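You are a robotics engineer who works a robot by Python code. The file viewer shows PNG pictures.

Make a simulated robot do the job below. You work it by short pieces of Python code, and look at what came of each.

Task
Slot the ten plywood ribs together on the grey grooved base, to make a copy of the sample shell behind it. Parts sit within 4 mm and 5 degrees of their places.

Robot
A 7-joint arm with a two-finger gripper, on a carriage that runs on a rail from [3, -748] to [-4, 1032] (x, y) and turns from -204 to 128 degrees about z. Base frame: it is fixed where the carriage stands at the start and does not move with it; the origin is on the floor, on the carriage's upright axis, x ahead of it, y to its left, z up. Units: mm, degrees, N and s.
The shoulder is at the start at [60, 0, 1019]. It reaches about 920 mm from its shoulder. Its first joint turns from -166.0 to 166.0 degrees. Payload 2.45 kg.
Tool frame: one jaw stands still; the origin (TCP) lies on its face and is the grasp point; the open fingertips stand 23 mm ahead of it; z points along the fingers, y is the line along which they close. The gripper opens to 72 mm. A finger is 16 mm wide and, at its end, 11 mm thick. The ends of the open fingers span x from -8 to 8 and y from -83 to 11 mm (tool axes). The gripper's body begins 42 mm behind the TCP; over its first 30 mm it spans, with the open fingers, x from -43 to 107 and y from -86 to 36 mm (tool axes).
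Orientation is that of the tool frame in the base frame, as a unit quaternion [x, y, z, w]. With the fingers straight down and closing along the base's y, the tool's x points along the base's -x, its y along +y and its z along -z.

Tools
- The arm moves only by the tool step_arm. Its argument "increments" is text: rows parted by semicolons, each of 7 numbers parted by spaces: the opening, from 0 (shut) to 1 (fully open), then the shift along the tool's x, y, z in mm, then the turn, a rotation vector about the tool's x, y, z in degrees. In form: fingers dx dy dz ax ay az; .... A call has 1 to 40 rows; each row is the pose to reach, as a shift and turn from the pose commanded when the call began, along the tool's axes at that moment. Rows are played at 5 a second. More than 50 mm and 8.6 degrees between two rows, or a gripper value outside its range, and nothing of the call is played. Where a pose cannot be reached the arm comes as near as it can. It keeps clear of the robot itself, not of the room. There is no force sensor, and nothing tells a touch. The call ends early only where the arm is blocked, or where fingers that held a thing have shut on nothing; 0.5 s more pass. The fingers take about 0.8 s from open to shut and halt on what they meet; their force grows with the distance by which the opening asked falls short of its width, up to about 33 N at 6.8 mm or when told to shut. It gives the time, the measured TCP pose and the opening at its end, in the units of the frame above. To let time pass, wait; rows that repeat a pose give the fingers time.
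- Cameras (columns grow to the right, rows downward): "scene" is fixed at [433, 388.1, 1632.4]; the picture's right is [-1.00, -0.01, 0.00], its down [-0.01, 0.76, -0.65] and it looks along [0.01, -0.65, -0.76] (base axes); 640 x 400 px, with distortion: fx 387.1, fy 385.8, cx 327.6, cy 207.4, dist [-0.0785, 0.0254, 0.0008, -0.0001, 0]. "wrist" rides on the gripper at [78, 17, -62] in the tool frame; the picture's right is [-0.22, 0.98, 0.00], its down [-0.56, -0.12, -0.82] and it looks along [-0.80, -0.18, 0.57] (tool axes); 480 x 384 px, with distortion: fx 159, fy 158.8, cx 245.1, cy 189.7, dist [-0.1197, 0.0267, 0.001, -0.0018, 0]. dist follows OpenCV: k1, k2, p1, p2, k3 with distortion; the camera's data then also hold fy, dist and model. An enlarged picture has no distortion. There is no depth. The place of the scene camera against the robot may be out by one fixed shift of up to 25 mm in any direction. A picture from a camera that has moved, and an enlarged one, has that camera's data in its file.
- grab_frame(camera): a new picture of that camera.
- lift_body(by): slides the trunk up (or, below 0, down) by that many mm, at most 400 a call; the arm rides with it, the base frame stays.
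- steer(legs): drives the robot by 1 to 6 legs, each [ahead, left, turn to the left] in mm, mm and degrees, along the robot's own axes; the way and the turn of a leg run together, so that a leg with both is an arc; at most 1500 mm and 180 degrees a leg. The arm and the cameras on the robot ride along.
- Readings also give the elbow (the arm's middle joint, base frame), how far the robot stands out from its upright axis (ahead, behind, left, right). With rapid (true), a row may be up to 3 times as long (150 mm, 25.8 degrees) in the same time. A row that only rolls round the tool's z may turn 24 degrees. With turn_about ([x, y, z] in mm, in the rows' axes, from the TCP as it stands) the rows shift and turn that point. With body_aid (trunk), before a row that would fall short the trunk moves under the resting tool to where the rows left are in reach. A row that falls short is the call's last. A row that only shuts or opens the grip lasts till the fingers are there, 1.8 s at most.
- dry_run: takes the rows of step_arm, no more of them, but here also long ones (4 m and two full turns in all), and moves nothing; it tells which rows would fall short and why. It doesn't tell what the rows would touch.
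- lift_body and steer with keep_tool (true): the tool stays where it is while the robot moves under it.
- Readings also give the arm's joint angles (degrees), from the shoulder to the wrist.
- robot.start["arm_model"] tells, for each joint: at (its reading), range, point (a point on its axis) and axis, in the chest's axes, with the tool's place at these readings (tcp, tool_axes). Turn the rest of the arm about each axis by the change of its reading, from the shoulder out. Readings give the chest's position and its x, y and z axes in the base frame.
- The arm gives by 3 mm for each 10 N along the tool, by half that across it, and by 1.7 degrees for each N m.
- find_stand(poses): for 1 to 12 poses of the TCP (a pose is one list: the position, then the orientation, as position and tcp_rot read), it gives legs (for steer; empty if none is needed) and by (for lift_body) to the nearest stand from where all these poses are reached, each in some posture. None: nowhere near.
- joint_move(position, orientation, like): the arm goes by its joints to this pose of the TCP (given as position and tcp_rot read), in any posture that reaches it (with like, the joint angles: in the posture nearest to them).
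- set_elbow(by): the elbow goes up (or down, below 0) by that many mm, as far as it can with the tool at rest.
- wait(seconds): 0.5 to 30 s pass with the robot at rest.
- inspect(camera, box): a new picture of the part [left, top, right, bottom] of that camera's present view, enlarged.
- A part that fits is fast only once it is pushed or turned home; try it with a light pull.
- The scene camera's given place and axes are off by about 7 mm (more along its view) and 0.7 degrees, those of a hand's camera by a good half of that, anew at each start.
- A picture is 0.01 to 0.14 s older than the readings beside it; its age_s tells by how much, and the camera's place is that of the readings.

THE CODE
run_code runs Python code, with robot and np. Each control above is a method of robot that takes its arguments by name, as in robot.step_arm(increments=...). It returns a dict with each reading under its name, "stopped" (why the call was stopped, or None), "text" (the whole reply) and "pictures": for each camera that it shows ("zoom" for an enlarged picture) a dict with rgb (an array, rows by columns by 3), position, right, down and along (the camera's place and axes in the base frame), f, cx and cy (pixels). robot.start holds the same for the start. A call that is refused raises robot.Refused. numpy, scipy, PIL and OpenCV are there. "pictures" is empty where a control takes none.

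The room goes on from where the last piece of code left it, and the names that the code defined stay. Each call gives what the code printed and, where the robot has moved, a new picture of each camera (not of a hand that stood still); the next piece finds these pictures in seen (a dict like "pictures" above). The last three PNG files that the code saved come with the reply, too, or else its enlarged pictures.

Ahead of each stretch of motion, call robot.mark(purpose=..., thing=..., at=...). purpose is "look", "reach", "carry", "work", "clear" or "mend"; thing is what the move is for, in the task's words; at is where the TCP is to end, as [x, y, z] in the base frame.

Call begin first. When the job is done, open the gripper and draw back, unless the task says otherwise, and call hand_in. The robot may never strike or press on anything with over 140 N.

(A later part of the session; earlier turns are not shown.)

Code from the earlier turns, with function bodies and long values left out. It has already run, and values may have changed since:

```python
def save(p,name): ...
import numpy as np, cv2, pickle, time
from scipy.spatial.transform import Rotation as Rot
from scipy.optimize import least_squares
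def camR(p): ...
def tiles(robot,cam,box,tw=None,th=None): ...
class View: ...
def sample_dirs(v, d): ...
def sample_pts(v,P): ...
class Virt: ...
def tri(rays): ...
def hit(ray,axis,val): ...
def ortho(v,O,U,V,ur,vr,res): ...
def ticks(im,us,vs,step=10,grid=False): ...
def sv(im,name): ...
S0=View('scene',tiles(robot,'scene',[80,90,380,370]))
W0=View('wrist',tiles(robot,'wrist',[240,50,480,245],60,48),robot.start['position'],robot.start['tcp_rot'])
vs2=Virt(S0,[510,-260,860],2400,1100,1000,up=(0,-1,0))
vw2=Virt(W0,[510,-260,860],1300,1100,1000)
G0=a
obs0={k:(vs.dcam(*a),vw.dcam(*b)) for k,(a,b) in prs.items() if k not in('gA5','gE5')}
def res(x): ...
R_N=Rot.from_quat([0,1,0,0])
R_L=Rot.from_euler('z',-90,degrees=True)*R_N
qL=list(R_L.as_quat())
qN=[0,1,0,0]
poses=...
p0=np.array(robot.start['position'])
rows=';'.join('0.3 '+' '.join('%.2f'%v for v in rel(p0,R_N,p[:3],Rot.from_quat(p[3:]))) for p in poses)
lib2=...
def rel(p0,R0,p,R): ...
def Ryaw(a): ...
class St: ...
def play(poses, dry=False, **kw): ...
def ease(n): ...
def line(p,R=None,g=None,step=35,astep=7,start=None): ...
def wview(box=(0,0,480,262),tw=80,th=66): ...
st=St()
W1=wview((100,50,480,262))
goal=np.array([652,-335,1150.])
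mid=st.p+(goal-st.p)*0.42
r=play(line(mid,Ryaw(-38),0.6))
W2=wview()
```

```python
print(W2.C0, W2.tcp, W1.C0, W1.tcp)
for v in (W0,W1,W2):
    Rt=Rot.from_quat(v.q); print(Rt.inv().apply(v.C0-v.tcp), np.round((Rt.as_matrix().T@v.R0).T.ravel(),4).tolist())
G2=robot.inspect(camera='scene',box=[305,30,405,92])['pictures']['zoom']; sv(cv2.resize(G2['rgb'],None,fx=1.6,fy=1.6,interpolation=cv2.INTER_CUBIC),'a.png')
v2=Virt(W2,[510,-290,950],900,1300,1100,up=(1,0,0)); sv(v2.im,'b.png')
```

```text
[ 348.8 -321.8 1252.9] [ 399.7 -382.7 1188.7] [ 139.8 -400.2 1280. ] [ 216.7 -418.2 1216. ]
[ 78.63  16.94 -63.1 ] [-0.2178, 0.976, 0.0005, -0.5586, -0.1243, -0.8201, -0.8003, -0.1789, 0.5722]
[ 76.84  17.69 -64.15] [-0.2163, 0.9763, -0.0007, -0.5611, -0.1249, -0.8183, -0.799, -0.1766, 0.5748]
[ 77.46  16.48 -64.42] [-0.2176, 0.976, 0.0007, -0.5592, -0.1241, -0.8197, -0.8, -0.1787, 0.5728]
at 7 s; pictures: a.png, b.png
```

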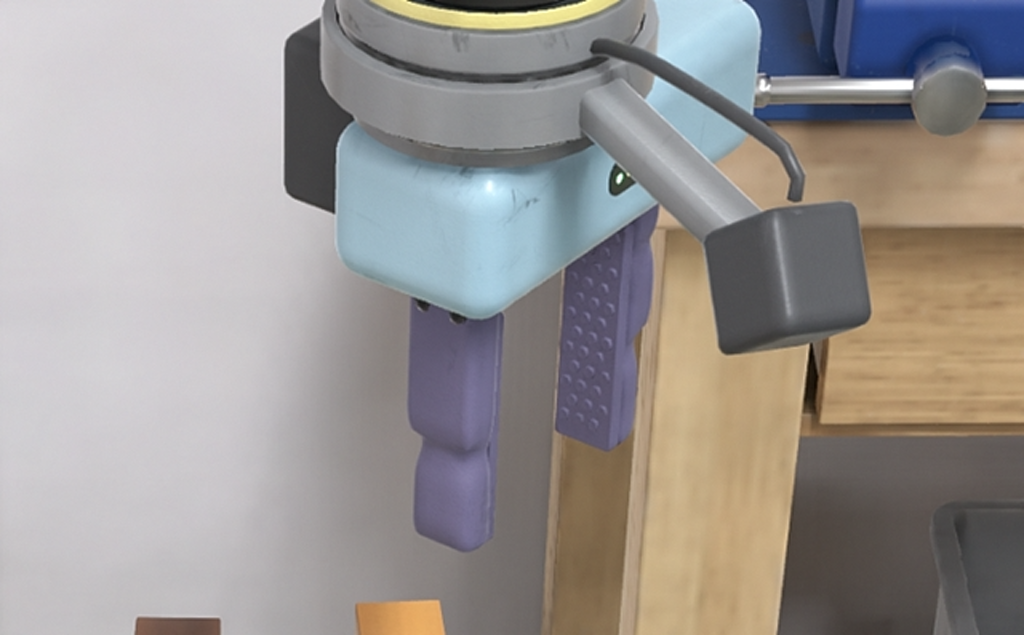

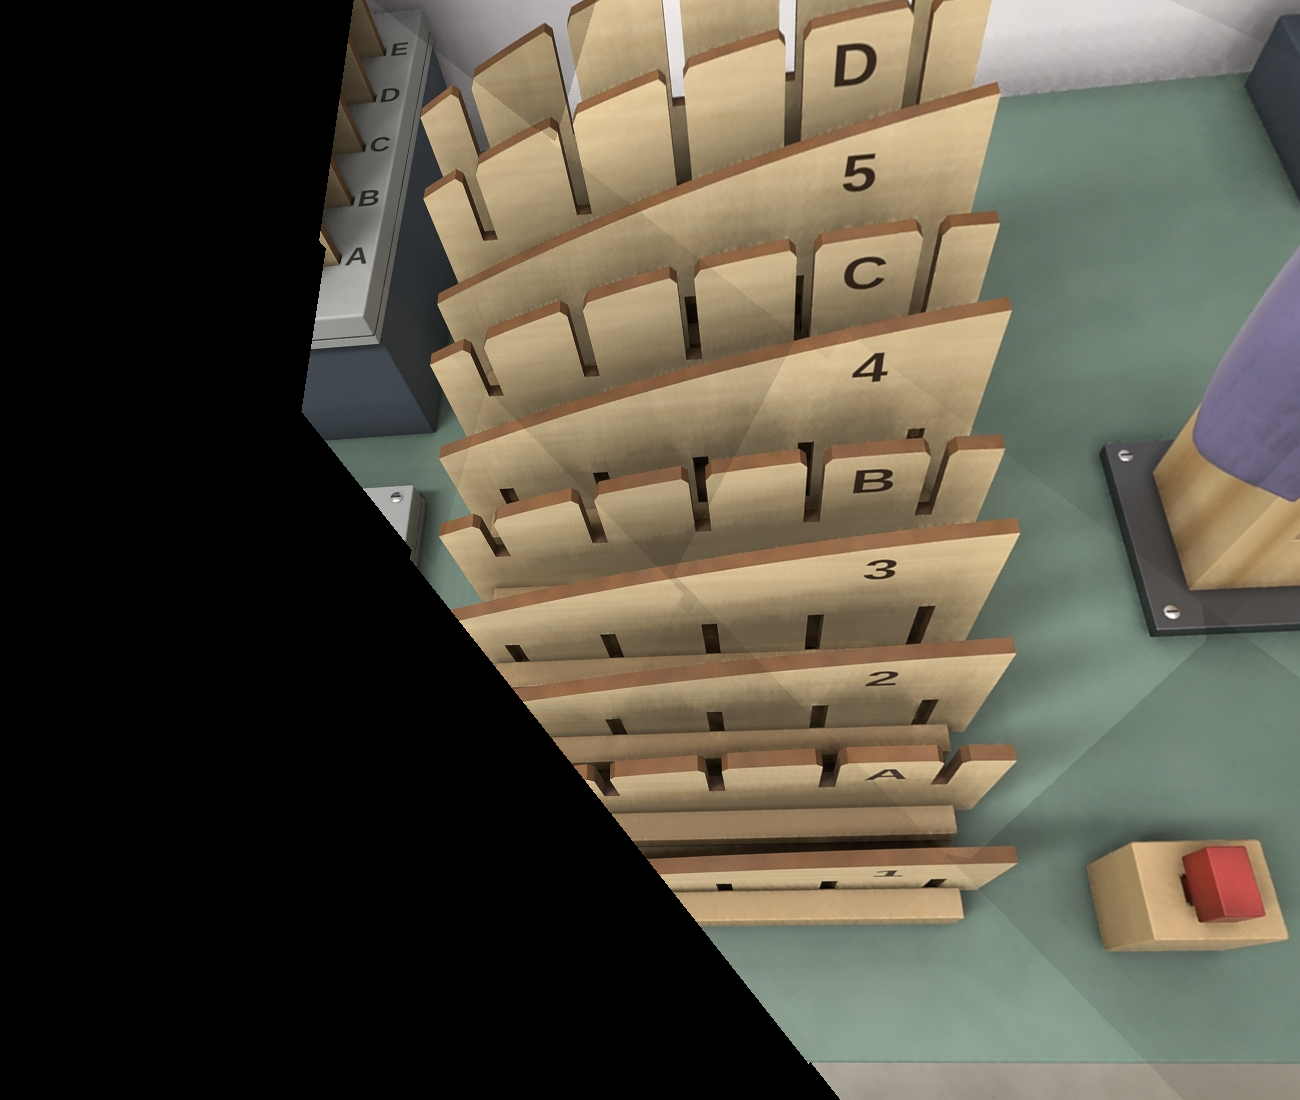

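```python
OBS=[]
for k,(a,b) in obs0.items():
    if not (k.startswith('r') and 'far' not in k): OBS.append((k,S0,a))
    OBS.append((k,W0,b))
for k,p in {'sE5':(396,497),'rE':(421,112),'rD':(424,196),'r5':(438,305),'rC':(431,364),'r4':(440,459),'rB':(440,535),'rBfar':(1004,448),'r3far':(1019,533),'r2far':(1016,654),'rAfar':(1016,760),'r1far':(1017,862),'dk1':(1172,612),'sampc':(375,316)}.items(): OBS.append((k,W2,v2.dcam(*p)))
for k,p in {'r2far':(663,103),'r3far':(586,57),'rBfar':(511,57),'dk1':(551,146)}.items(): OBS.append((k,S0,vs2.dcam(*p)))
for k,a,b in [('l1',(743,764),(889,874)),('l2',(802,553),(881,679)),('l3',(834,439),(880,570)),('lB',(857,362),(872,481)),('l4',(886,258),(869,367)),('lC',(911,177),(864,273)),('l5',(934,94),(859,173))]:
    OBS+= [(k,W0,vw2.dcam(*a)),(k,W2,v2.dcam(*b))]
HE_R0=camR({'right':np.array([-0.2172,0.9761,0.0]),'down':np.array([-0.5596,-0.1244,-0.8194]),'along':np.array([-0.7998,-0.1781,0.5733])}); HE_t0=np.array([77.8,17,-62.5])
def rv(a): return Rot.from_rotvec(np.radians(a)).as_matrix()
def pd(p,u,v): d=np.array([(u-p['cx'])/p['f'],(v-p['cy'])/p['f'],1]); return d/np.linalg.norm(d)
FO=[(W0,[0,10,23],pd(G0,378/1.6,566/1.6)),(W0,[0,-71.7,23],pd(G0,331/1.6,422/1.6)),(W2,[8,-44,23],pd(G2,608/1.6,450/1.6)),(W2,[-8,-44,23],pd(G2,556/1.6,433/1.6))]
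WV=[W0,W2]
def setp(x):
    S0.C=S0.C0+x[:3]; S0.R=rv(x[3:6])@S0.R0
    for i,v in enumerate(WV):
        y=x[12+6*i:18+6*i]; v.Tp=v.tcp+y[:3]; v.TR=rv(y[3:])@Rot.from_quat(v.q).as_matrix()
        v.C=v.Tp+v.TR@(HE_t0+x[6:9]); v.R=v.TR@rv(x[9:12])@HE_R0
names=sorted({k for k,_,_ in OBS})
def res(x,show=False):
    setp(x); r=[]
    for k in names:
        rays=[(v.C,v.R@d) for kk,v,d in OBS if kk==k]
        if len(rays)<2: continue
        P,e=tri(rays)
        if show: print(k,P,e)
        for c,d in rays: r+=list(np.cross(P-c,d)/0.4)
    for v,p,d in FO:
        e=np.cross(v.Tp+v.TR@np.array(p)-S0.C,S0.R@d); r+=list(e/0.8)
        if show: print('f',e)
    return np.r_[r,x[:3]/14,x[3:6]/0.5,x[6:9]/2.5,x[9:12]/0.25,x[12:]/np.tile([.5,.5,.5,.1,.1,.1],len(WV))]
o=least_squares(res,np.zeros(24),loss='soft_l1',f_scale=2); print(o.x); res(o.x,True); xBA=o.x
```

```text
[10.93 20.24 11.8   0.02 -0.45 -0.03 -3.55  0.93  5.85 -0.07  0.48 -0.09  0.07  0.05 -0.18 -0.03  0.06 -0.06 -0.08 -0.07  0.17  0.03 -0.02  0.08]
dk1 [ 532.98 -534.95  806.64] [0.09 0.09]
gA1 [406.22 104.08 817.64] [0.04 0.04]
gB1 [450.92 104.38 817.62] [0.03 0.03]
gC1 [495.28 104.72 817.46] [0.07 0.07]
gD1 [539.63 105.   817.35] [0.03 0.03]
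gE1 [584.26 104.7  816.89] [0.07 0.07]
l1 [ 403.59 -374.81  860.75] [0.15 0.15]
l2 [ 468.66 -374.06  907.29] [0.05 0.05]
l3 [ 501.12 -374.1   936.47] [0.03 0.03]
l4 [ 568.34 -373.63  971.51] [0.18 0.18]
l5 [ 631.05 -373.35 1006.69] [0.01 0.01]
lB [ 533.51 -373.71  947.36] [0.17 0.17]
lC [ 599.35 -373.73  988.27] [0.16 0.16]
r1far [ 404.57 -419.42  881.  ] [0.02 0.02 0.03]
r2far [ 469.   -419.19  929.22] [0.29 0.29]
r3far [ 501.18 -418.44  960.18] [0.17 0.17]
r4 [ 563.37 -197.83  935.92] [0.25 0.25]
r5 [ 628.26 -197.14  959.12] [0.28 0.28]
rAfar [ 436.84 -419.3   904.4 ] [0.1  0.14 0.05]
rB [ 532.55 -197.53  924.81] [0.08 0.08]
rBfar [ 533.96 -418.3   963.82] [0.13 0.13]
rC [ 597.1  -196.85  957.34] [0.03 0.03]
rD [ 666.97 -194.56  984.45] [0.05 0.05]
rE [ 701.22 -194.19  999.76] [0.04 0.04]
sA1 [373.2  114.28 819.58] [0.2 0.2]
sA5 [ 374.43 -129.1   819.39] [0.3 0.3]
sE1 [617.43 115.47 818.8 ] [0.07 0.07]
sE5 [ 618.32 -127.65  819.4 ] [0.3  0.51 0.51]
sampc [ 674.48 -137.88  907.04] [0.32 2.57 2.72]
f [-0.02  0.13 -0.23]
f [-0.29 -0.02  0.19]
f [-0.61 -0.12  0.31]
f [ 0.52  0.21 -0.43]
at 7 s; pictures: none, as the robot has not moved
```

```python
OBS=[o_ for o_ in OBS if not(o_[0]=='sampc' and o_[1] is W2)]
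o=least_squares(res,xBA,loss='soft_l1',f_scale=2); print(o.x); res(o.x); xBA=o.x
im,us,vs_=ortho(W2,[697,0,0],[0,1,0],[0,0,1],(-185,-435),(1080,960),0.2); a=ticks(im,us,vs_)
im,us,vs_=ortho(W2,[599,0,0],[0,1,0],[0,0,1],(-185,-435),(1030,920),0.2); b=ticks(im,us,vs_)
sv(np.vstack([a,b]),'a.png')
im,us,vs_=ortho(W0,[404,0,0],[0,1,0],[0,0,1],(-185,-435),(895,795),0.2); a=ticks(im,us,vs_)
im,us,vs_=ortho(W0,[436.5,0,0],[0,1,0],[0,0,1],(-185,-435),(915,815),0.2); b=ticks(im,us,vs_)
sv(np.vstack([a,b]),'b.png')
im,us,vs_=ortho(S0,[0,0,817.5],[1,0,0],[0,1,0],(470,385),(-135,-95),0.08); a=ticks(im,us,vs_,5)
im,us,vs_=ortho(S0,[0,0,817.5],[1,0,0],[0,1,0],(470,385),(85,130),0.08); b=ticks(im,us,vs_,5)
sv(np.vstack([a,b]),'c.png')
```

```text
[11.61 20.84 10.16 -0.09 -0.44 -0.08 -2.98  1.01  6.04 -0.07  0.36 -0.05  0.03 -0.03 -0.23 -0.01  0.05 -0.03 -0.05  0.    0.22  0.01 -0.01  0.04]
at 7 s; pictures: a.png, b.png, c.png
```

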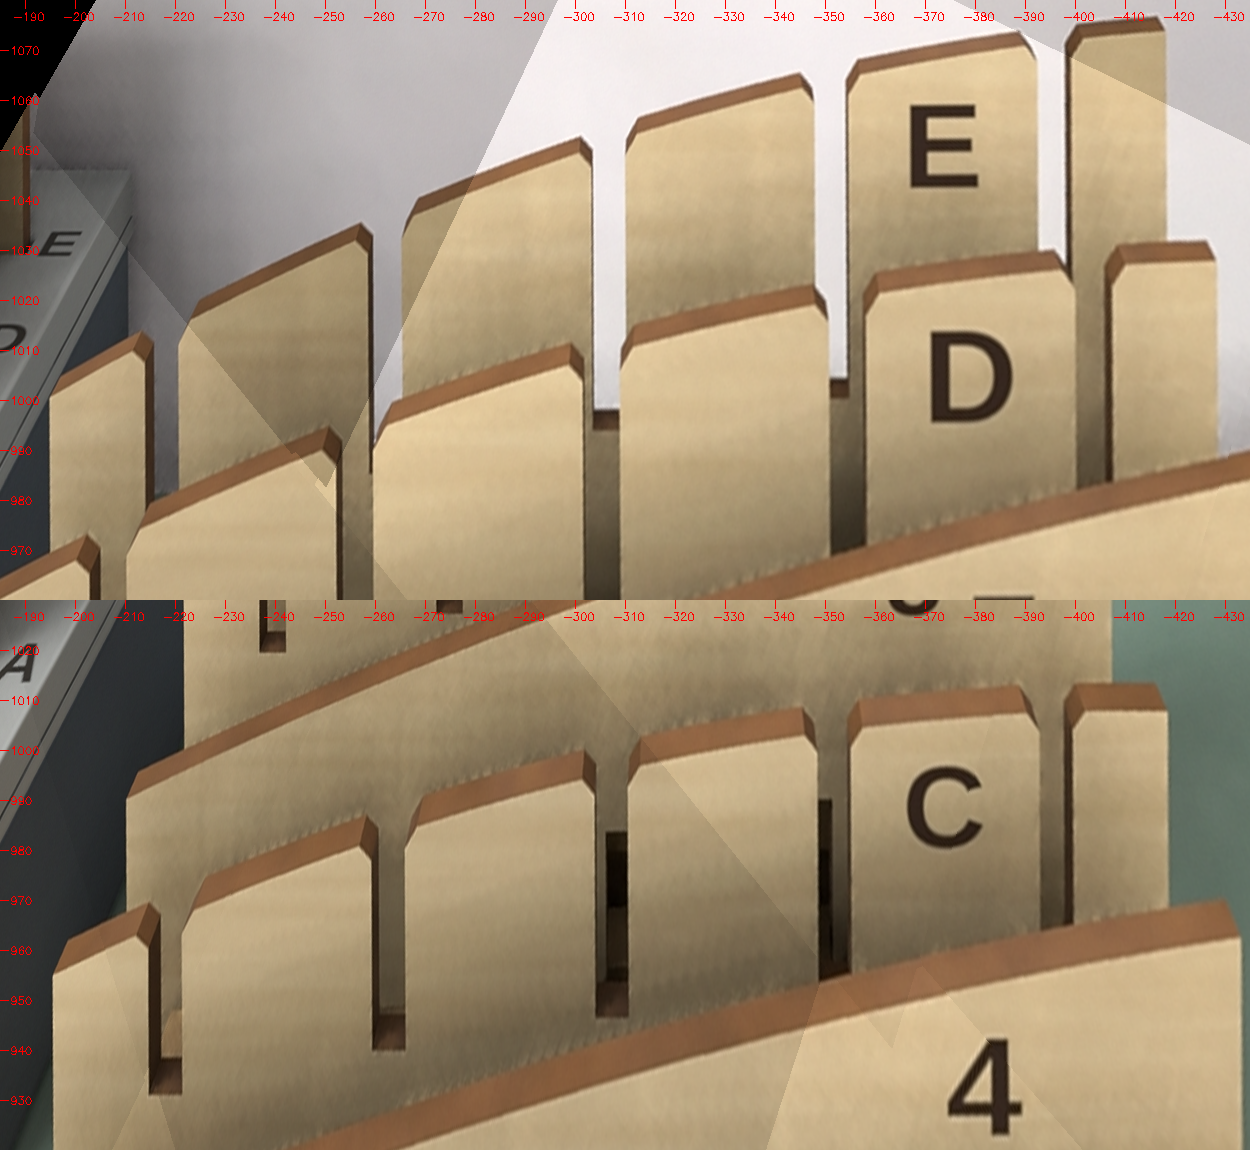

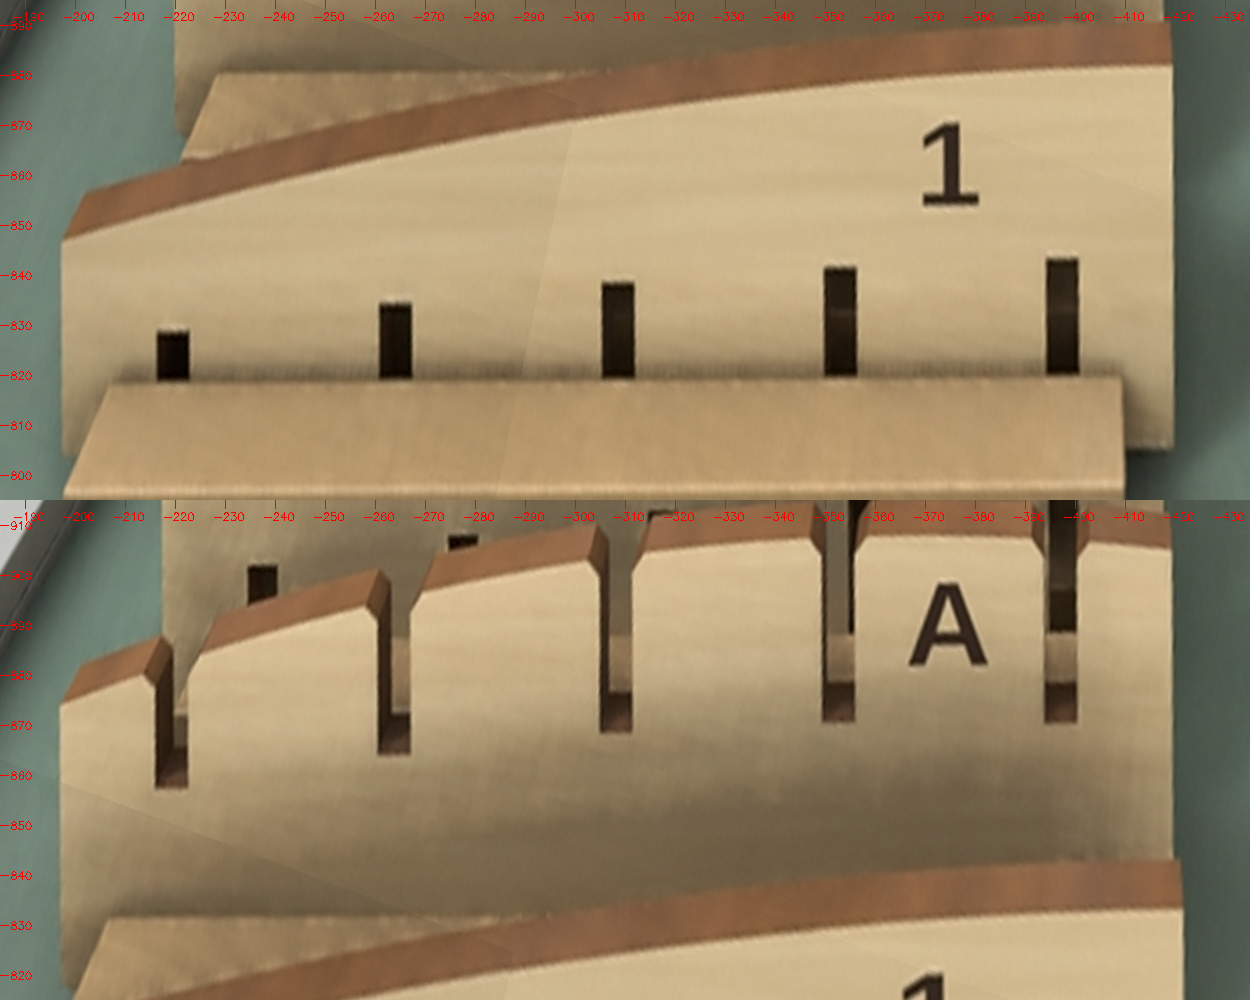

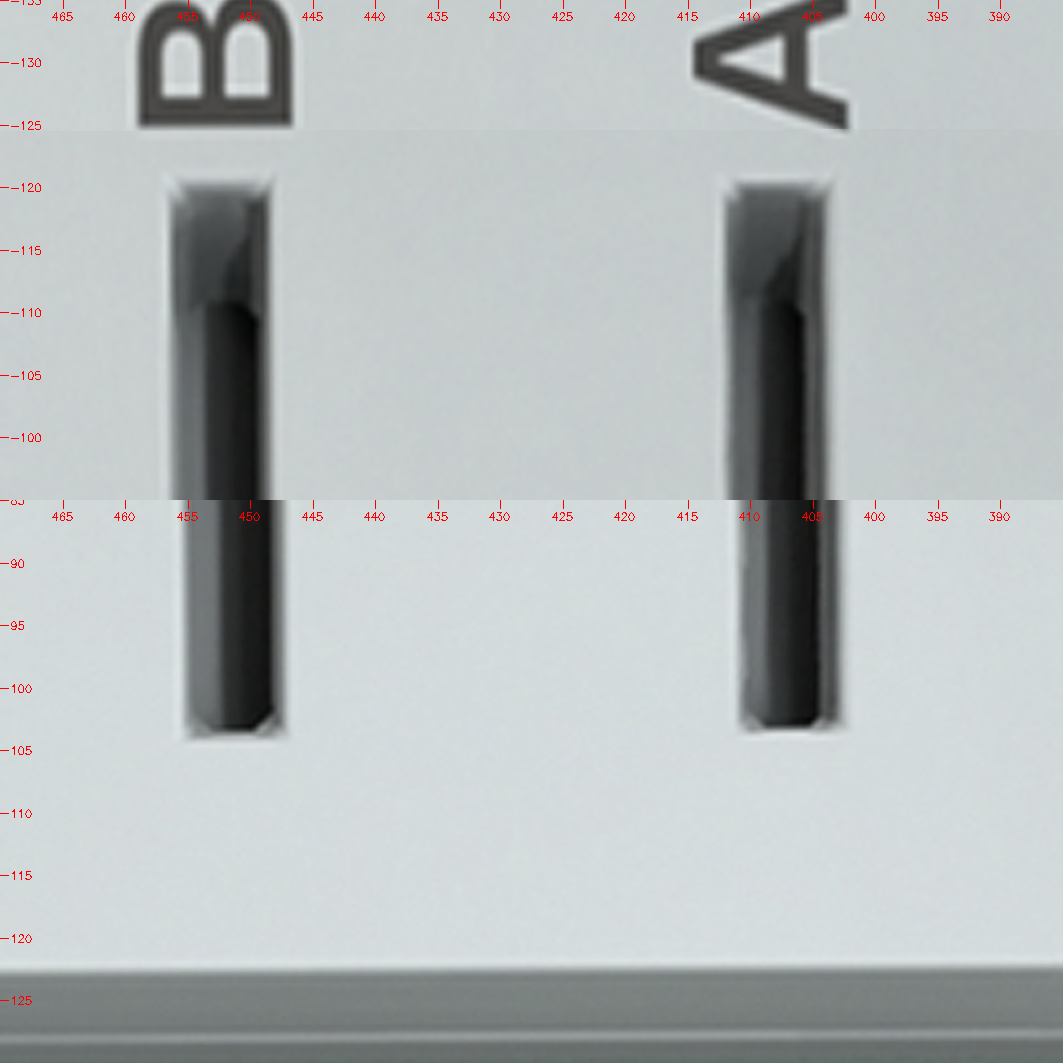

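```python
order='1A23B4C5DE'
bot=[(846,654),(769,637),(691,627),(612,614),(532,597),(451,586),(367,569),(284,558),(197,540),(111,525)]
for k,b in zip(order,bot): print(k,hit(vs2.ray(*b),1,-196.5))
print('rail',hit(vs2.ray(881,610),1,-206),hit(vs2.ray(881,632),1,-206),hit(vs2.ray(881,644),1,-206),hit(vs2.ray(854,611),1,-206),hit(vs2.ray(146,479),1,-205),hit(vs2.ray(118,481),1,-205),hit(vs2.ray(68,486),1,-205),hit(vs2.ray(155,505),1,-205))
# pixel convention
lo=robot.inspect(camera='scene',box=[160,200,460,390])['pictures']['zoom']; hi=robot.inspect(camera='scene',box=[270,240,370,300])['pictures']['zoom']
A=ortho(View('s',[lo]),[0,0,817],[1,0,0],[0,1,0],(560,360),(-170,-60),0.2)[0]; B=ortho(View('s',[hi]),[0,0,817],[1,0,0],[0,1,0],(560,360),(-170,-60),0.2)[0]
g=lambda im: cv2.GaussianBlur(cv2.cvtColor(im,cv2.COLOR_RGB2GRAY).astype(np.float32),(0,0),3)
w=np.eye(2,3,dtype=np.float32); print(cv2.findTransformECC(g(A),g(B),w,cv2.MOTION_TRANSLATION)[1]*0.2, lo['f'],hi['f'], 0.5*950*(1/lo['f']-1/hi['f']))
im,us,vs_=ortho(S0,[0,-196.5,0],[1,0,0],[0,0,1],(480,390),(880,790),0.09); sv(ticks(im,us,vs_,5),'a.png')
im,us,vs_=ortho(S0,[0,-195,0],[1,0,0],[0,0,1],(725,620),(1010,900),0.1); sv(ticks(im,us,vs_,5),'b.png')
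```

```text
1 [ 406.75 -196.5   808.79]
A [ 438.87 -196.5   824.45]
2 [ 471.14 -196.5   835.02]
3 [ 503.29 -196.5   847.57]
B [ 535.11 -196.5   862.69]
4 [ 567.32 -196.5   873.63]
C [ 599.73 -196.5   888.48]
5 [ 631.91 -196.5   899.2 ]
D [ 664.35 -196.5   914.37]
E [ 696.27 -196.5   927.37]
rail [ 391.06 -206.    825.57] [ 391.08 -206.    810.  ] [ 391.1  -206.    801.36] [ 402.4  -206.    826.11] [ 679.05 -205.    943.83] [ 690.32 -205.    943.83] [ 710.71 -205.    942.98] [ 679.24 -205.    927.76]
[[0.2  0.   0.47]
 [0.   0.2  0.54]] 783.4 2463.0 0.41347713325976043
at 7 s; pictures: a.png, b.png
```

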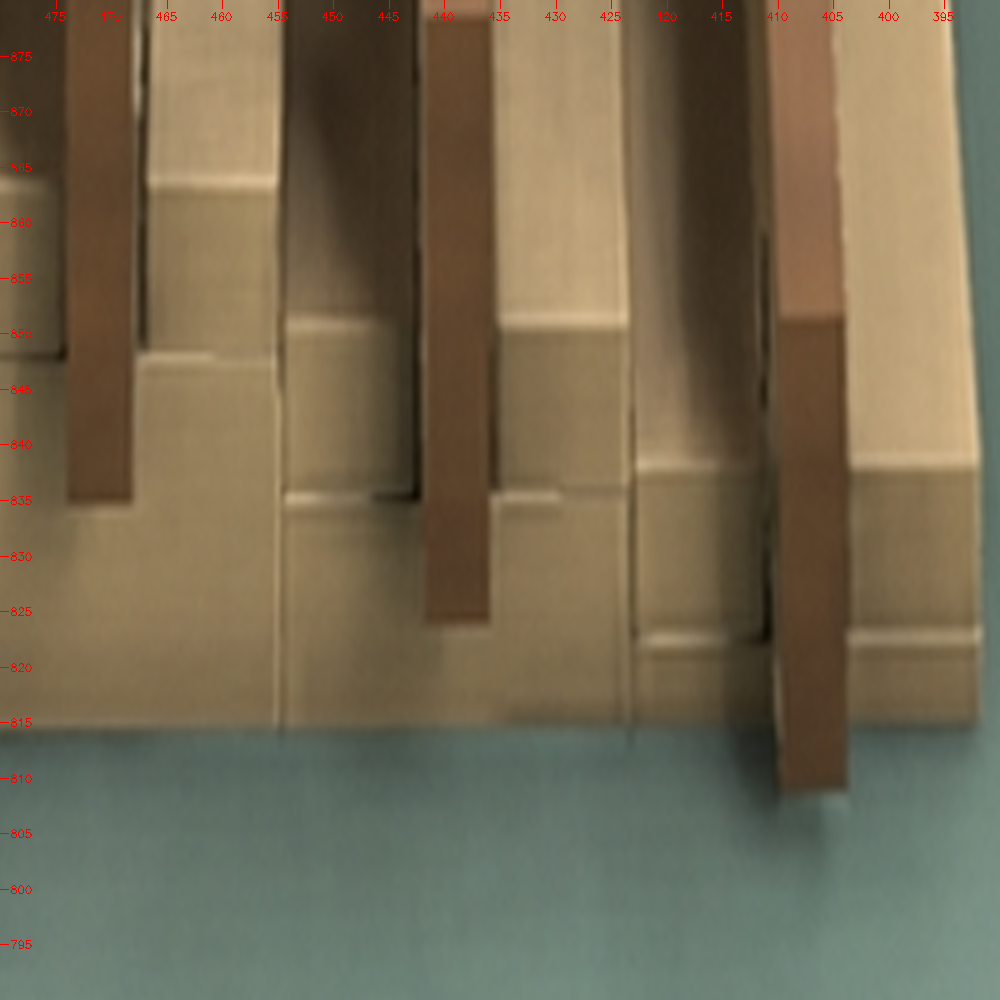

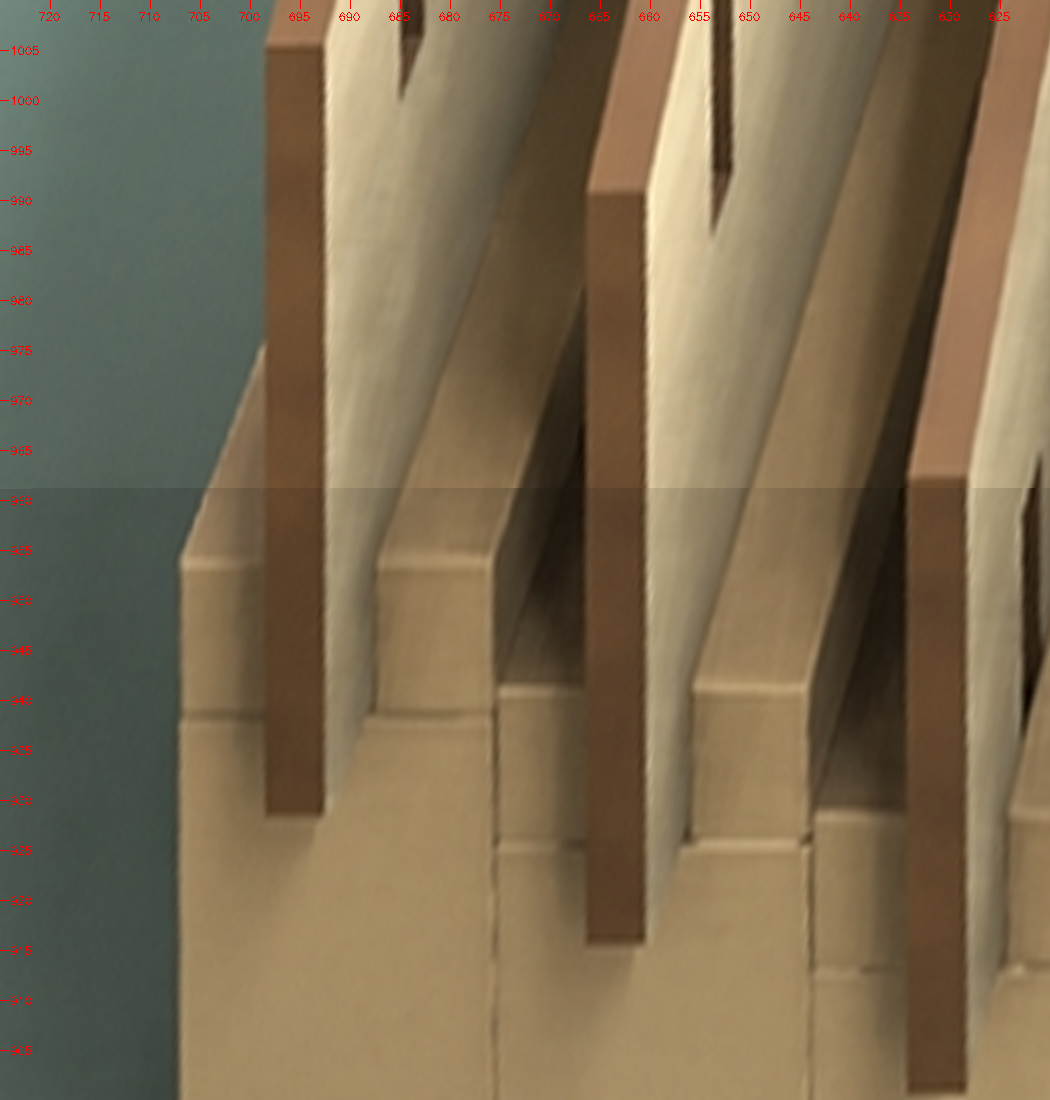

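```python
PIXOFF=-0.5
lib3=r'''
from scipy.ndimage import map_coordinates, gaussian_filter1d
def inpoly(poly,pts):
    x=pts[:,0:1];y=pts[:,1:2];x1,y1=poly[:,0],poly[:,1];x2,y2=np.roll(x1,-1),np.roll(y1,-1)
    c=((y1>y)!=(y2>y))&(x<(x2-x1)*(y-y1)/np.where(y2==y1,1e-9,y2-y1)+x1); return c.sum(1)%2==1
def rv(a): return Rot.from_rotvec(np.radians(a)).as_matrix()
def addp(n,val,sig,mean=None):
    PV[n]=np.array(val,float); PM[n]=np.array(val if mean is None else mean,float); PS[n]=np.broadcast_to(np.array(sig,float),PV[n].shape).copy()
class Trk(dict):
    used=None
    def __getitem__(s,k):
        if s.used is not None: s.used.add(k)
        return dict.__getitem__(s,k)
def toolpose(v):
    y=PV['v'+v.name]; return v.Tp0+y[:3], rv(y[3:])@v.TR0
def campose(v):
    if v.cam=='scene':
        x=PV['sc']; return S0.C0+x[:3], rv(x[3:])@S0.R0
    Tp,TR=toolpose(v); x=PV['he']; return Tp+TR@(HE_t0+x[:3]), TR@rv(x[3:])@HE_R0
def sync():
    for v in VIEWS.values(): v.C,v.R=campose(v)
# rib local axes: (s, n, h); s toward the high end
M_L=np.array([[0,1,0],[-1,0,0],[0,0,1.]])   # s=-y, n=+x
M_N=np.eye(3)
M_T=np.array([[-1,0,0],[0,1,0],[0,0,-1.]])  # in tool: s=-x, n=+y, h=-z
def basepose():
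    b=PV['base']; return b[:3], rv(b[3:])
def ribpose(k,state,v):
    x=PV[state+k]
    if state.startswith('rack'): return x[:3], rv(x[3:])@M_L
    if state.startswith('hand'):
        Tp,TR=toolpose(v if v.cam=='wrist' else v.w); return Tp+TR@M_T@x[:3], TR@M_T@rv(x[3:])
    if state.startswith('set'):
        B,RB=basepose(); pit=PV['dim'][0]
        if k in 'ABCDE': return B+RB@(x[:3]+[('ABCDE'.index(k)-2)*pit,0,0]), RB@rv(x[3:])@M_L
        return B+RB@(x[:3]+[0,(3-int(k))*pit,0]), RB@rv(x[3:])
def top(k,s):
    c=PV['top'+k]; u=np.asarray(s)/111.; return c[0]+c[1]*u+c[2]*u*u+c[3]*u**3
def outline(k):
    # ccw polygon (s,h), and flag of edges used in the fit
    pit,L,T,sw=PV['dim'][:4]; h=L/2; w=sw/2; P=[]; sb=PV['sb'+k]
    if k in 'ABCDE':
        P+=[(-h+2.5,0,1),(h-2.5,0,0),(h,2.5,1),(h,top(k,h),1)]
        for j in range(4,-1,-1):
            c=(j-2)*pit
            P+=[(c+w+2,top(k,c+w+2),0),(c+w,top(k,c+w)-4,1),(c+w,sb[j],1),(c-w,sb[j],1),(c-w,top(k,c-w)-4,0),(c-w-2,top(k,c-w-2),1)]
            if j>0: P+=[(c-pit/2,top(k,c-pit/2),1)]
        P+=[(-h,top(k,-h),1),(-h,2.5,0)]
    else:
        P+=[(-h,0,1)]
        for j in range(5):
            c=(j-2)*pit; P+=[(c-w-2,0,0),(c-w,4,1),(c-w,sb[j],1),(c+w,sb[j],1),(c+w,4,0),(c+w+2,0,1)]
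        P+=[(h,0,1)]+[(s,top(k,s),1) for s in np.linspace(h,-h,11)]
    P=np.array(P,float); return P[:,:2],P[:,2]>0
def ribpts(k,state,v,idx,t,side):
    O,_=outline(k); T=PV['dim'][2]; A=O[idx]; B=O[(idx+1)%len(O)]; Q=A+(B-A)*t[:,None]; D=B-A; D/=np.linalg.norm(D,axis=1)[:,None]
    p,R=ribpose(k,state,v)
    return p+np.c_[Q[:,0],side*T/2,Q[:,1]]@R.T, np.c_[D[:,0],0*t,D[:,1]]@R.T
def boxhit(C,P,lo,hi):
    D=P-C; D=np.where(np.abs(D)<1e-9,1e-9,D); t1=(np.array(lo)-C)/D; t2=(np.array(hi)-C)/D
    a=np.minimum(t1,t2).max(1); b=np.maximum(t1,t2).min(1); return (a<b)&(b>0)&(a<1)
def occluded(v,P,skip=None,base=True):
    C,R=campose(v); occ=np.zeros(len(P),bool); T=PV['dim'][2]; dist=np.linalg.norm(P-C,axis=1)
    for k,state in v.state.items():
        p,Rr=ribpose(k,state,v); O,_=outline(k); c=(C-p)@Rr; Q=(P-p)@Rr; D=Q-c
        for n in np.linspace(-T/2,T/2,7):
            t=(n-c[1])/np.where(np.abs(D[:,1])<1e-9,1e-9,D[:,1]); ok=(t>0)&((1-t)*dist>(1.0 if k!=skip else 1e9))&~occ
            if ok.any(): occ[ok]|=inpoly(O,(c+D[ok]*t[ok,None])[:,[0,2]])
    for i in range(10):
        x=RACK[0]+32*i; z=RACK[2]+13*i
        occ|=boxhit(C,P,[x-16,RACK[1]-102,790],[x+16,RACK[1]+102,z+17.5])
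    if base:
        B,RB=basepose(); occ|=boxhit((C-B)@RB,(P-B)@RB,[-130,-130,-18],[130,130,1.0])
    w=v if v.cam=='wrist' else v.w
    if w is not None:
        Tp,TR=toolpose(w); c=(C-Tp)@TR; Q=(P-Tp)@TR
        for lo,hi in [([-10,-0.5,-45],[10,15,24.5]),([-10,-w.gw-15,-45],[10,-w.gw,24.5]),([-45,-92,-80],[25,38,-41])]+([([-50,-95,-400],[112,55,-41])] if v.cam=='scene' else []): occ|=boxhit(c,Q,lo,hi)
    return occ
def clear_of(v,P,D,skip=None,m=1.0,base=True):
    C,R=campose(v); N=np.cross(P-C,D); N/=np.linalg.norm(N,axis=1)[:,None]
    return ~(occluded(v,P,None,base)|occluded(v,P+m*N,skip,base)|occluded(v,P-m*N,skip,base)|occluded(v,P+m*D,skip,base)|occluded(v,P-m*D,skip,base))
def measure(v,P,D,rng,pol=None,thr=6):
    # rng in mm; returns mask, camera directions, sigma (rad)
    C,R=campose(v); Q=(P-C)@R; Q2=(P+0.2*D-C)@R; a=Q[:,:2]/Q[:,2:]; tg=Q2[:,:2]/Q2[:,2:]-a; tg/=np.linalg.norm(tg,axis=1)[:,None]+1e-12; nr=np.c_[-tg[:,1],tg[:,0]]
    N=np.cross(P-C,D); N/=np.linalg.norm(N,axis=1)[:,None]; Q3=(P+0.1*N-C)@R; permm=np.abs(((Q3[:,:2]/Q3[:,2:]-a)*nr).sum(1))*10
    best=np.full(len(P),-1.); ti=np.full(len(P),-1)
    for i,p in enumerate(v.tl):
        h,w=p['rgb'].shape[:2]; u=a*p['f']+[p['cx']+PIXOFF,p['cy']+PIXOFF]
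        m=np.minimum(np.minimum(u[:,0],w-1-u[:,0]),np.minimum(u[:,1],h-1-u[:,1]))-(rng*permm*p['f']+3)
        sc=np.where((m>0)&(Q[:,2]>0),p['f']+m*0.01,-1); k=sc>best; best[k]=sc[k]; ti[k]=i
    ok=np.zeros(len(P),bool); out=np.zeros((len(P),3)); sg=np.ones(len(P))
    if pol is not None:
        Q4=(P+0.1*pol-C)@R; sgn=np.sign(((Q4[:,:2]/Q4[:,2:]-a)*nr).sum(1))
    for i,p in enumerate(v.tl):
        k=np.where(ti==i)[0]
        if not len(k): continue
        rp=np.maximum(rng*permm[k]*p['f'],2.0); Rm=min(rp.max(),60)+3; o=np.arange(-Rm,Rm+.01,0.5); al=np.arange(-2,3)*1.0
        u=a[k]*p['f']+[p['cx']+PIXOFF,p['cy']+PIXOFF]
        G=u[:,None,None,:]+o[None,:,None,None]*nr[k][:,None,None,:]+al[None,None,:,None]*tg[k][:,None,None,:]
        pr=np.stack([map_coordinates(p['rgb'][...,c].astype(np.float32),[G[...,1],G[...,0]],order=1,mode='nearest').mean(2) for c in range(3)],-1)
        gr=gaussian_filter1d(pr,1.6,axis=1,order=1)*2
        g=np.linalg.norm(gr,axis=2)/1.732 if pol is None else np.maximum(gr.mean(2)*sgn[k][:,None],0)
        pk=np.zeros_like(g,bool); pk[:,1:-1]=(g[:,1:-1]>=g[:,:-2])&(g[:,1:-1]>g[:,2:])
        sc=np.where(pk&(np.abs(o)[None]<=rp[:,None])&(g>thr),np.sqrt(g)*np.exp(-0.7*(o[None]/rp[:,None])**2),0)
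        j=sc.argmax(1); r_=np.arange(len(k)); good=sc[r_,j]>0; j=np.clip(j,1,len(o)-2)
        y0,y1,y2=g[r_,j-1],g[r_,j],g[r_,j+1]; off=o[j]+0.5*0.5*(y0-y2)/np.minimum(y0-2*y1+y2,-1e-6)
        d=np.c_[a[k]+nr[k]*off[:,None]/p['f'],np.ones(len(k))]; d/=np.linalg.norm(d,axis=1)[:,None]
        out[k]=d; ok[k]=good; sg[k]=np.hypot(0.5/(permm[k]*p['f']),0.06)
    return ok,out,sg
def ribgroup(v,k,rng,sp=3.0):
    state=v.state[k]; O,use=outline(k); idx=[];t=[]
    for i in np.where(use)[0]:
        L=np.linalg.norm(O[(i+1)%len(O)]-O[i]); n=max(1,int((L-2)/sp)); tt=(1+(np.arange(n)+.5)/n*(L-2))/L; idx+=[i]*n; t+=list(tt)
    side=np.r_[np.ones(len(t)),-np.ones(len(t))]; idx=np.array(idx*2); t=np.array(t*2)
    P,D=ribpts(k,state,v,idx,t,side); C,R=campose(v); p,Rr=ribpose(k,state,v); T=PV['dim'][2]
    E=(C-P); dist=np.linalg.norm(E,axis=1); E/=dist[:,None]; nf=Rr[:,1][None]*side[:,None]; ne=np.cross(Rr[:,1][None],D)
    cf=(E*nf).sum(1); ce=(E*ne).sum(1); nn=np.hypot(cf,ce)
    keep=((cf>0)|(ce>0))&(nn>0.15)
    wid=T*ce/nn; keep&=~((ce>0)&(wid<np.maximum(0.8,dist/(700 if v.cam=='scene' else 300))))   # edge face too thin to resolve
    keep&=~((cf>0)&(cf<0.035))
    keep&=((P-C)@R)[:,2]>5
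    if keep.sum()==0: return None
    idx,t,side,P,D=idx[keep],t[keep],side[keep],P[keep],D[keep]
    keep=clear_of(v,P,D,k,m=max(0.8,min(rng,1.5)))
    if keep.sum()==0: return None
    idx,t,side,P,D=idx[keep],t[keep],side[keep],P[keep],D[keep]
    ok,d,sg=measure(v,P,D,rng,thr=4)
    if ok.sum()<3: return None
    idx,t,side=idx[ok],t[ok],side[ok]
    return dict(v=v,fn=lambda: ribpts(k,state,v,idx,t,side),d=d[ok],sg=sg[ok],idx=idx,t=t,side=side)
def gres(g):
    if 'res' in g: return g['res']()
    P,D=g['fn'](); C,R=campose(g['v']); N=np.cross(g['d']@R.T,D); N/=np.linalg.norm(N,axis=1)[:,None]
    return (N*(P-C)).sum(1)/g['sg']
def solve(free=None,its=4,keys=None,c=1.5,verbose=False):
    gs=[]
    for kk,g in GR.items():
        if g is None or (keys is not None and not keys(kk)): continue
        if 'dep' not in g:
            PV.used=set(); gres(g); g['dep']=PV.used; PV.used=None
        gs.append(g)
    names=sorted({n for g in gs for n in g['dep'] if free is None or free(n)}); off={};n=0
    for nm in names: off[nm]=n; n+=len(PV[nm])
    gs=[g for g in gs if any(d in off for d in g['dep'])]
    for it in range(its):
        H=np.zeros((n,n)); b=np.zeros(n)
        for nm in names:
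            i=np.arange(len(PV[nm]))+off[nm]; H[i,i]+=1/PS[nm]**2; b[i]+=(PV[nm]-PM[nm])/PS[nm]**2
        for g in gs:
            r=gres(g); w=(1/(1+(r/c)**2)*g.get('w',0.2)) if 'res' not in g else np.ones(len(r)); J=[];I=[]
            for nm in g['dep']:
                if nm not in off: continue
                x=PV[nm]
                for j in range(len(x)):
                    x[j]+=1e-4; J.append((gres(g)-r)/1e-4); x[j]-=1e-4; I.append(off[nm]+j)
            J=np.array(J); H[np.ix_(I,I)]+=(J*w)@J.T; b[I]+=(J*w)@r
        dx=-np.linalg.solve(H,b)
        for nm in names: PV[nm]+=dx[off[nm]:off[nm]+len(PV[nm])]
        if verbose: print('it',it,np.abs(dx).max())
        if np.abs(dx).max()<0.005: break
    sd=np.sqrt(np.diag(np.linalg.inv(H)))
    for nm in names: SD[nm]=sd[off[nm]:off[nm]+len(PV[nm])]
    sync()
def stats(name):
    s=''
    for kk,g in GR.items():
        if g is not None and kk[0]==name and 'sg' in g:
            r=gres(g)*g['sg']; s+=' %s:%d/%.2f'%(kk[1],len(r),np.median(np.abs(r)))
    print(name,s)
def addview(name,v,w=None):
    v.name=name; v.state=dict(STATE); VIEWS[name]=v
    if v.cam=='wrist':
        # mean of the tool reading and the camera reading
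        Rc=Rot.from_matrix(v.R0@HE_R0.T); Rq=Rot.from_quat(v.q); Rm=Rot.from_rotvec((Rc*Rq.inv()).as_rotvec()*0.6)*Rq
        v.TR0=Rm.as_matrix(); v.Tp0=(v.tcp+v.C0-Rm.apply(CAMT))/2
        addp('v'+name,np.zeros(6),[.4,.4,.4,.08,.08,.08])
    else: v.w=w
    v.C,v.R=campose(v); return v
def overlay(vt,ribs=None,pts=True):
    im=vt.im.copy(); v=vt.v
    for kk,g in GR.items():
        if g is not None and kk[0]==v.name and 'sg' in g:
            P,D=g['fn'](); r=np.abs(gres(g))
            for u,rr in zip(vt.proj(P),r):
                if abs(u).max()<5000: cv2.circle(im,(int(round(u[0]*16)),int(round(u[1]*16))),20,(0,255,0) if rr<2 else (255,0,0),-1,cv2.LINE_AA,4)
    return im
'''
open('lib3.py','w').write(lib3); exec(lib3)
PV=Trk();PM={};PS={};SD={};GR={};VIEWS={}
CAMT=np.array([77.7,17.0,-63.5]); RACK=np.array([407.2,-307.5,808.5])
addp('sc',xBA[:6],[14,14,14,.5,.5,.5],np.zeros(6)); addp('he',xBA[6:12],[2.5,2.5,2.5,.3,.3,.3],np.zeros(6))
addp('dim',[44.3,221.5,6,6.5],[2,10,.3,.5]); addp('base',[496,-8,818,0,0,0.3],[20,20,20,.03,.03,3])
STATE={}
def shell(u,v): return 111.5+29*u-8*u*u+(26.2+12.7*u)*v-13.8*v*v
for i,k in enumerate(order):
    STATE[k]='rack'; addp('rack'+k,[RACK[0]+32*i+0.3,RACK[1],RACK[2]+13*i,0,0,0.3],[10,10,10,.05,2,1])
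    uu=np.array([-1,0,1.])
    if k in 'ABCDE': hh=shell(('ABCDE'.index(k)-2)*.4,uu)
    else: hh=shell(uu,(int(k)-3)*.4)-15.5
    c=np.polyfit(uu,hh,2)[::-1]; addp('top'+k,np.r_[c,0],[10,10,5,1])
    t_=top(k,(np.arange(5)-2)*44.3); addp('sb'+k,(t_+15)/2 if k in 'ABCDE' else t_/2,5)
addview('W0',W0); addview('S0',S0,W0); addview('W1',W1); addview('W2',W2); W0.gw=71.7
def fing():
    C,R=campose(S0); r=[]
    for v,p,d in FO:
        Tp,TR=toolpose(v); r+=list(np.cross(Tp+TR@np.array(p)-C,R@d)/0.8)
    return np.array(r)
GR['f','f']=dict(res=fing)
def rackreg():
    z=np.array([PV['rack'+k][2] for k in order]); return np.diff(z,2)/0.05
GR['f','rack']=dict(res=rackreg)
t=time.time()
for rng in (2.8,2,1.2,0.8):
    for v in VIEWS.values():
        for k in order: GR[v.name,k]=ribgroup(v,k,rng)
    solve(its=3,c=3 if rng>1.5 else 1.5)
    print(rng,time.time()-t)
for n in VIEWS: stats(n)
for n in ['sc','he','dim','vW0','vW1','vW2']: print(n,PV[n],SD[n])
for k in order: print(k,PV['rack'+k],PV['top'+k],PV['sb'+k])
sv(overlay(Virt(W2,[540,-305,960],1000,900,1200,up=(1,0,0))),'a.png')
sv(overlay(Virt(S0,[550,-305,930],2600,1100,900,up=(0,-1,0))),'b.png')
```

```text
2.8 1.7311427593231201
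2 3.38297700881958
1.2 4.963426113128662
0.8 6.508409023284912
W0  1:173/0.04 A:213/0.06 2:128/0.03 3:144/0.03 B:179/0.05 4:131/0.03 C:164/0.05 5:132/0.04 D:128/0.04 E:70/0.06
S0  1:109/0.07 A:110/0.20 2:77/0.04 3:282/0.06 B:276/0.06 4:300/0.03 C:310/0.05 5:316/0.04 D:335/0.03 E:347/0.03
W1  1:170/0.04 A:206/0.05 2:123/0.05 3:143/0.04 B:171/0.05 4:129/0.04 C:157/0.05 5:131/0.03 D:120/0.06 E:59/0.12
W2  1:113/0.04 A:199/0.04 2:183/0.03 3:227/0.05 B:246/0.03 4:177/0.03 C:250/0.04 5:156/0.04 D:227/0.02 E:194/0.04
sc [12.9  19.09  9.35 -0.1  -0.37 -0.16] [2.56 3.4  2.48 0.11 0.12 0.14]
he [-4.2  -1.07  6.69 -0.28  0.52 -0.04] [0.71 0.95 0.75 0.07 0.1  0.15]
dim [ 44.21 221.15   6.05   6.6 ] [0.15 0.75 0.03 0.03]
vW0 [ 0.43 -0.12  0.27  0.03  0.    0.03] [0.29 0.31 0.29 0.05 0.05 0.05]
vW1 [-0.23  0.03 -0.27 -0.07 -0.   -0.1 ] [0.29 0.31 0.29 0.05 0.05 0.05]
vW2 [-0.2   0.09  0.01  0.06  0.    0.07] [0.37 0.35 0.32 0.06 0.06 0.05]
1 [ 406.3  -309.16  807.09    0.01    0.14    0.13] [67.11 16.86 -7.96 -0.08] [24.13 29.45 33.37 36.14 37.6 ]
A [ 438.36 -309.12  820.19   -0.02    0.07    0.21] [ 85.66  14.46 -14.22   0.17] [40.29 46.6  50.55 52.26 51.73]
2 [ 470.61 -308.97  833.3     0.01    0.1     0.15] [83.87 21.84 -8.06  0.16] [30.54 36.88 41.89 45.64 48.13]
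3 [ 503.02 -308.87  846.4     0.02   -0.05    0.22] [96.1  27.09 -8.05  0.13] [34.48 41.82 47.72 52.69 55.9 ]
B [ 534.89 -308.75  859.5     0.01    0.1     0.18] [100.09  19.94 -14.15   0.07] [45.14 52.48 57.63 60.43 61.03]
4 [ 566.98 -308.68  872.59   -0.01    0.15    0.18] [103.9   32.46  -8.06   0.01] [36.44 44.8  51.88 57.62 62.27]
C [ 599.19 -308.54  885.69    0.01    0.08    0.19] [112.17  25.26 -14.08   0.05] [49.08 57.5  63.66 70.39 68.09]
5 [ 631.3  -308.46  898.78   -0.01    0.09    0.19] [107.18  37.71  -8.02   0.02] [36.37 45.52 53.58 60.74 66.14]
D [ 663.52 -308.4   911.87   -0.01    0.04    0.22] [121.69  30.4  -14.13  -0.05] [51.79 61.22 67.86 72.58 75.36]
E [ 695.7  -308.34  924.96   -0.01    0.02    0.24] [128.62  35.64 -14.08  -0.07] [52.85 63.39 71.76 77.23 81.36]
at 7 s; pictures: a.png, b.png
```

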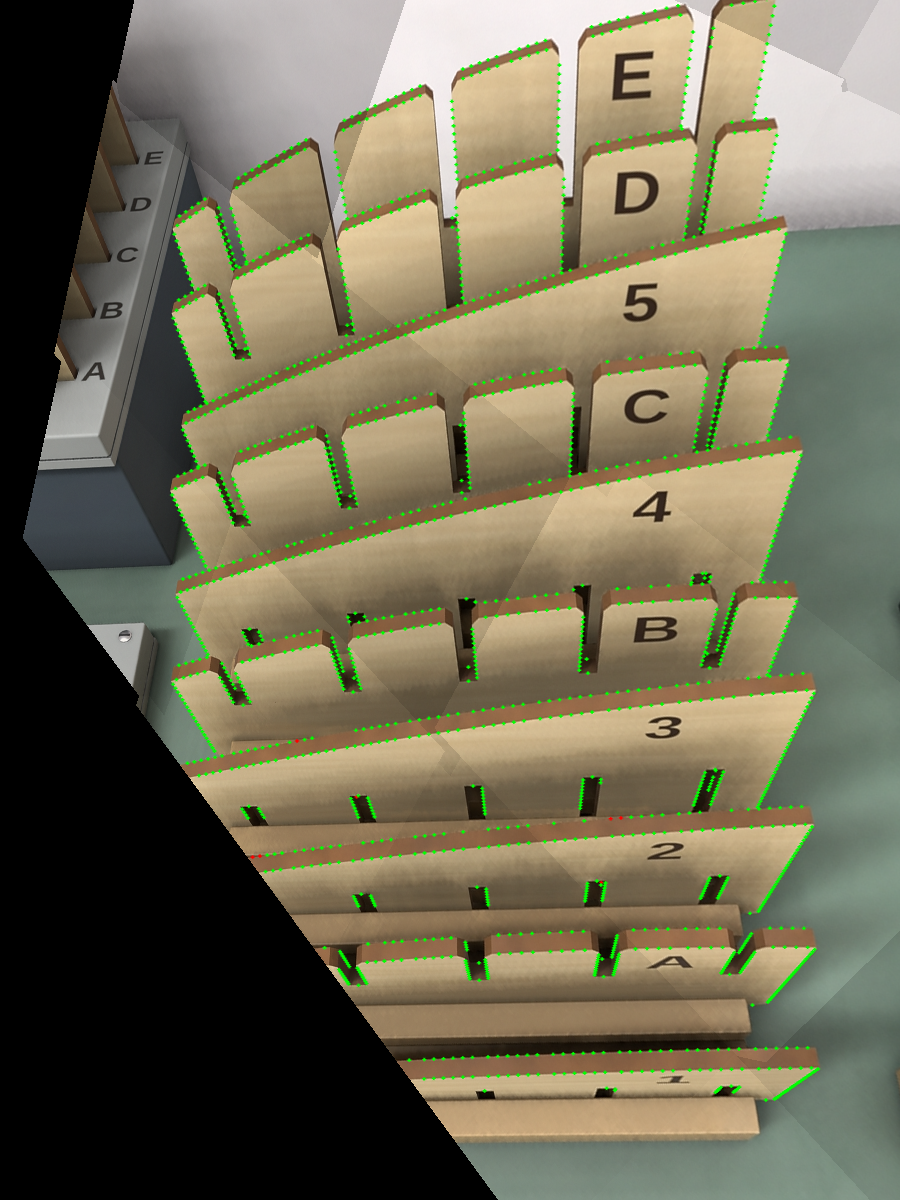

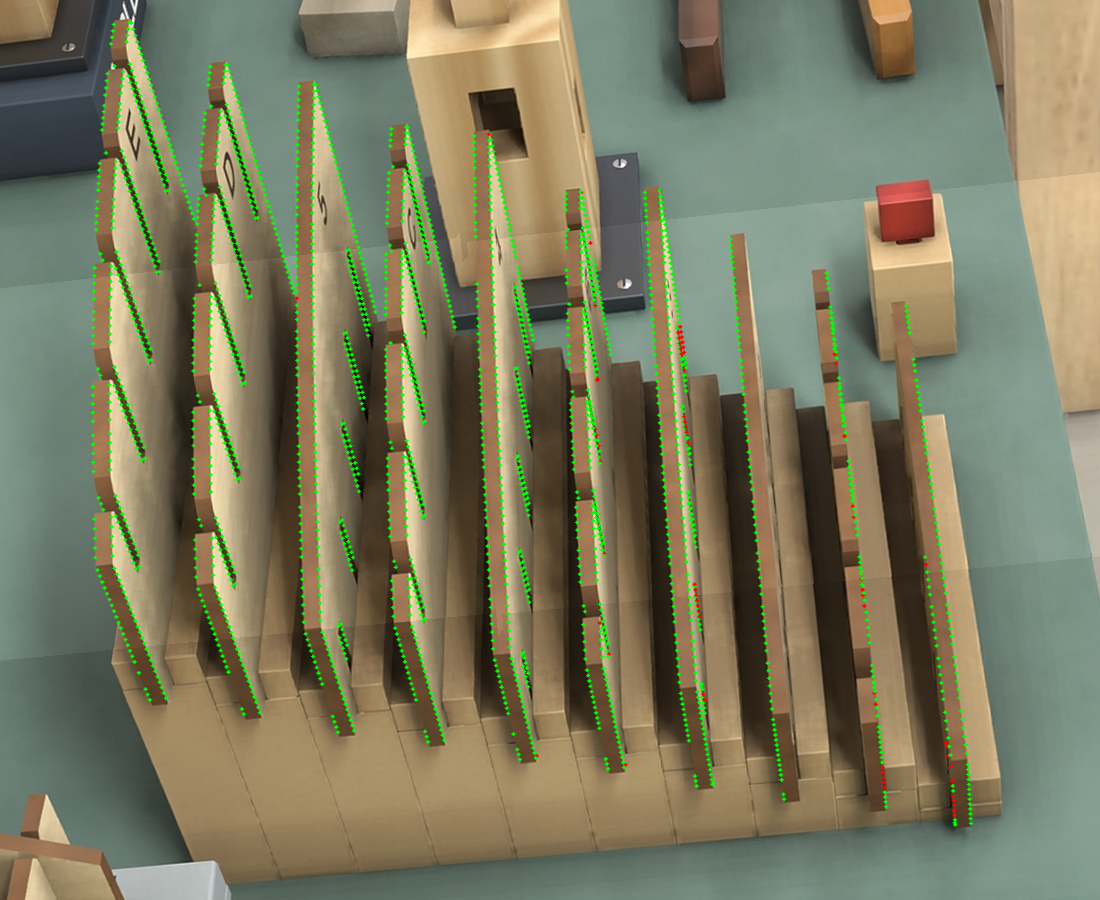

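```python
PM['dim'][:]=[44,220,6,6.6]; PS['dim'][:]=[.02,.1,.03,.1]
solve(its=6)
for k in ['sA1','sA5','sE1','sE5','gA1','gE1']: print(k,*tri([(v.C,v.R@d) for kk,v,d in OBS if kk==k]))
for n in ['sc','he','dim','vW0','vW1','vW2']: print(n,PV[n],SD[n])
# base height from glyph agreement
for z in np.arange(815,822,0.5):
    s=0
    for ur,vr in [((385,365),(-110,95)),((595,395),(-140,-122))]:
        A=ortho(S0,[0,0,z],[1,0,0],[0,1,0],ur,vr,0.2)[0]; B=ortho(W0,[0,0,z],[1,0,0],[0,1,0],ur,vr,0.2)[0]
        s+=np.corrcoef(A.mean(2).ravel(),B.mean(2).ravel())[0,1]
    print(z,round(s,3),end='; ')
im,us,vs_=ortho(S0,[0,0,819],[1,0,0],[0,1,0],(640,350),(-150,140),0.27); sv(ticks(im,us,vs_,20),'a.png')
```

```text
sA1 [373.03 109.92 823.48] [0.01 0.01]
sA5 [ 373.99 -132.01  822.55] [0.17 0.17]
sE1 [614.9  110.85 823.37] [0.05 0.05]
sE5 [ 615.75 -130.85  822.78] [0.06 0.06 0.08]
gA1 [405.76  99.77 821.6 ] [0.18 0.18]
gE1 [582.08 100.21 821.35] [0.15 0.15]
sc [11.78 14.62  6.63 -0.12 -0.37 -0.14] [2.43 1.49 1.63 0.11 0.12 0.14]
he [-4.83 -1.96  7.34 -0.28  0.53 -0.06] [0.56 0.72 0.59 0.07 0.1  0.15]
dim [ 43.99 220.05   6.02   6.57] [0.02 0.08 0.02 0.02]
vW0 [ 0.56 -0.07  0.23  0.04  0.    0.04] [0.27 0.31 0.29 0.05 0.05 0.05]
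vW1 [-0.11  0.07 -0.31 -0.07 -0.   -0.1 ] [0.28 0.31 0.29 0.05 0.05 0.05]
vW2 [-0.43  0.03  0.08  0.06  0.    0.07] [0.34 0.35 0.32 0.06 0.06 0.05]
815.0 0.031; 815.5 0.048; 816.0 0.07; 816.5 0.089; 817.0 0.093; 817.5 0.084; 818.0 0.064; 818.5 0.045; 819.0 0.056; 819.5 0.102; 820.0 0.174; 820.5 0.25; 821.0 0.367; 821.5 0.593;
at 7 s; pictures: a.png
```

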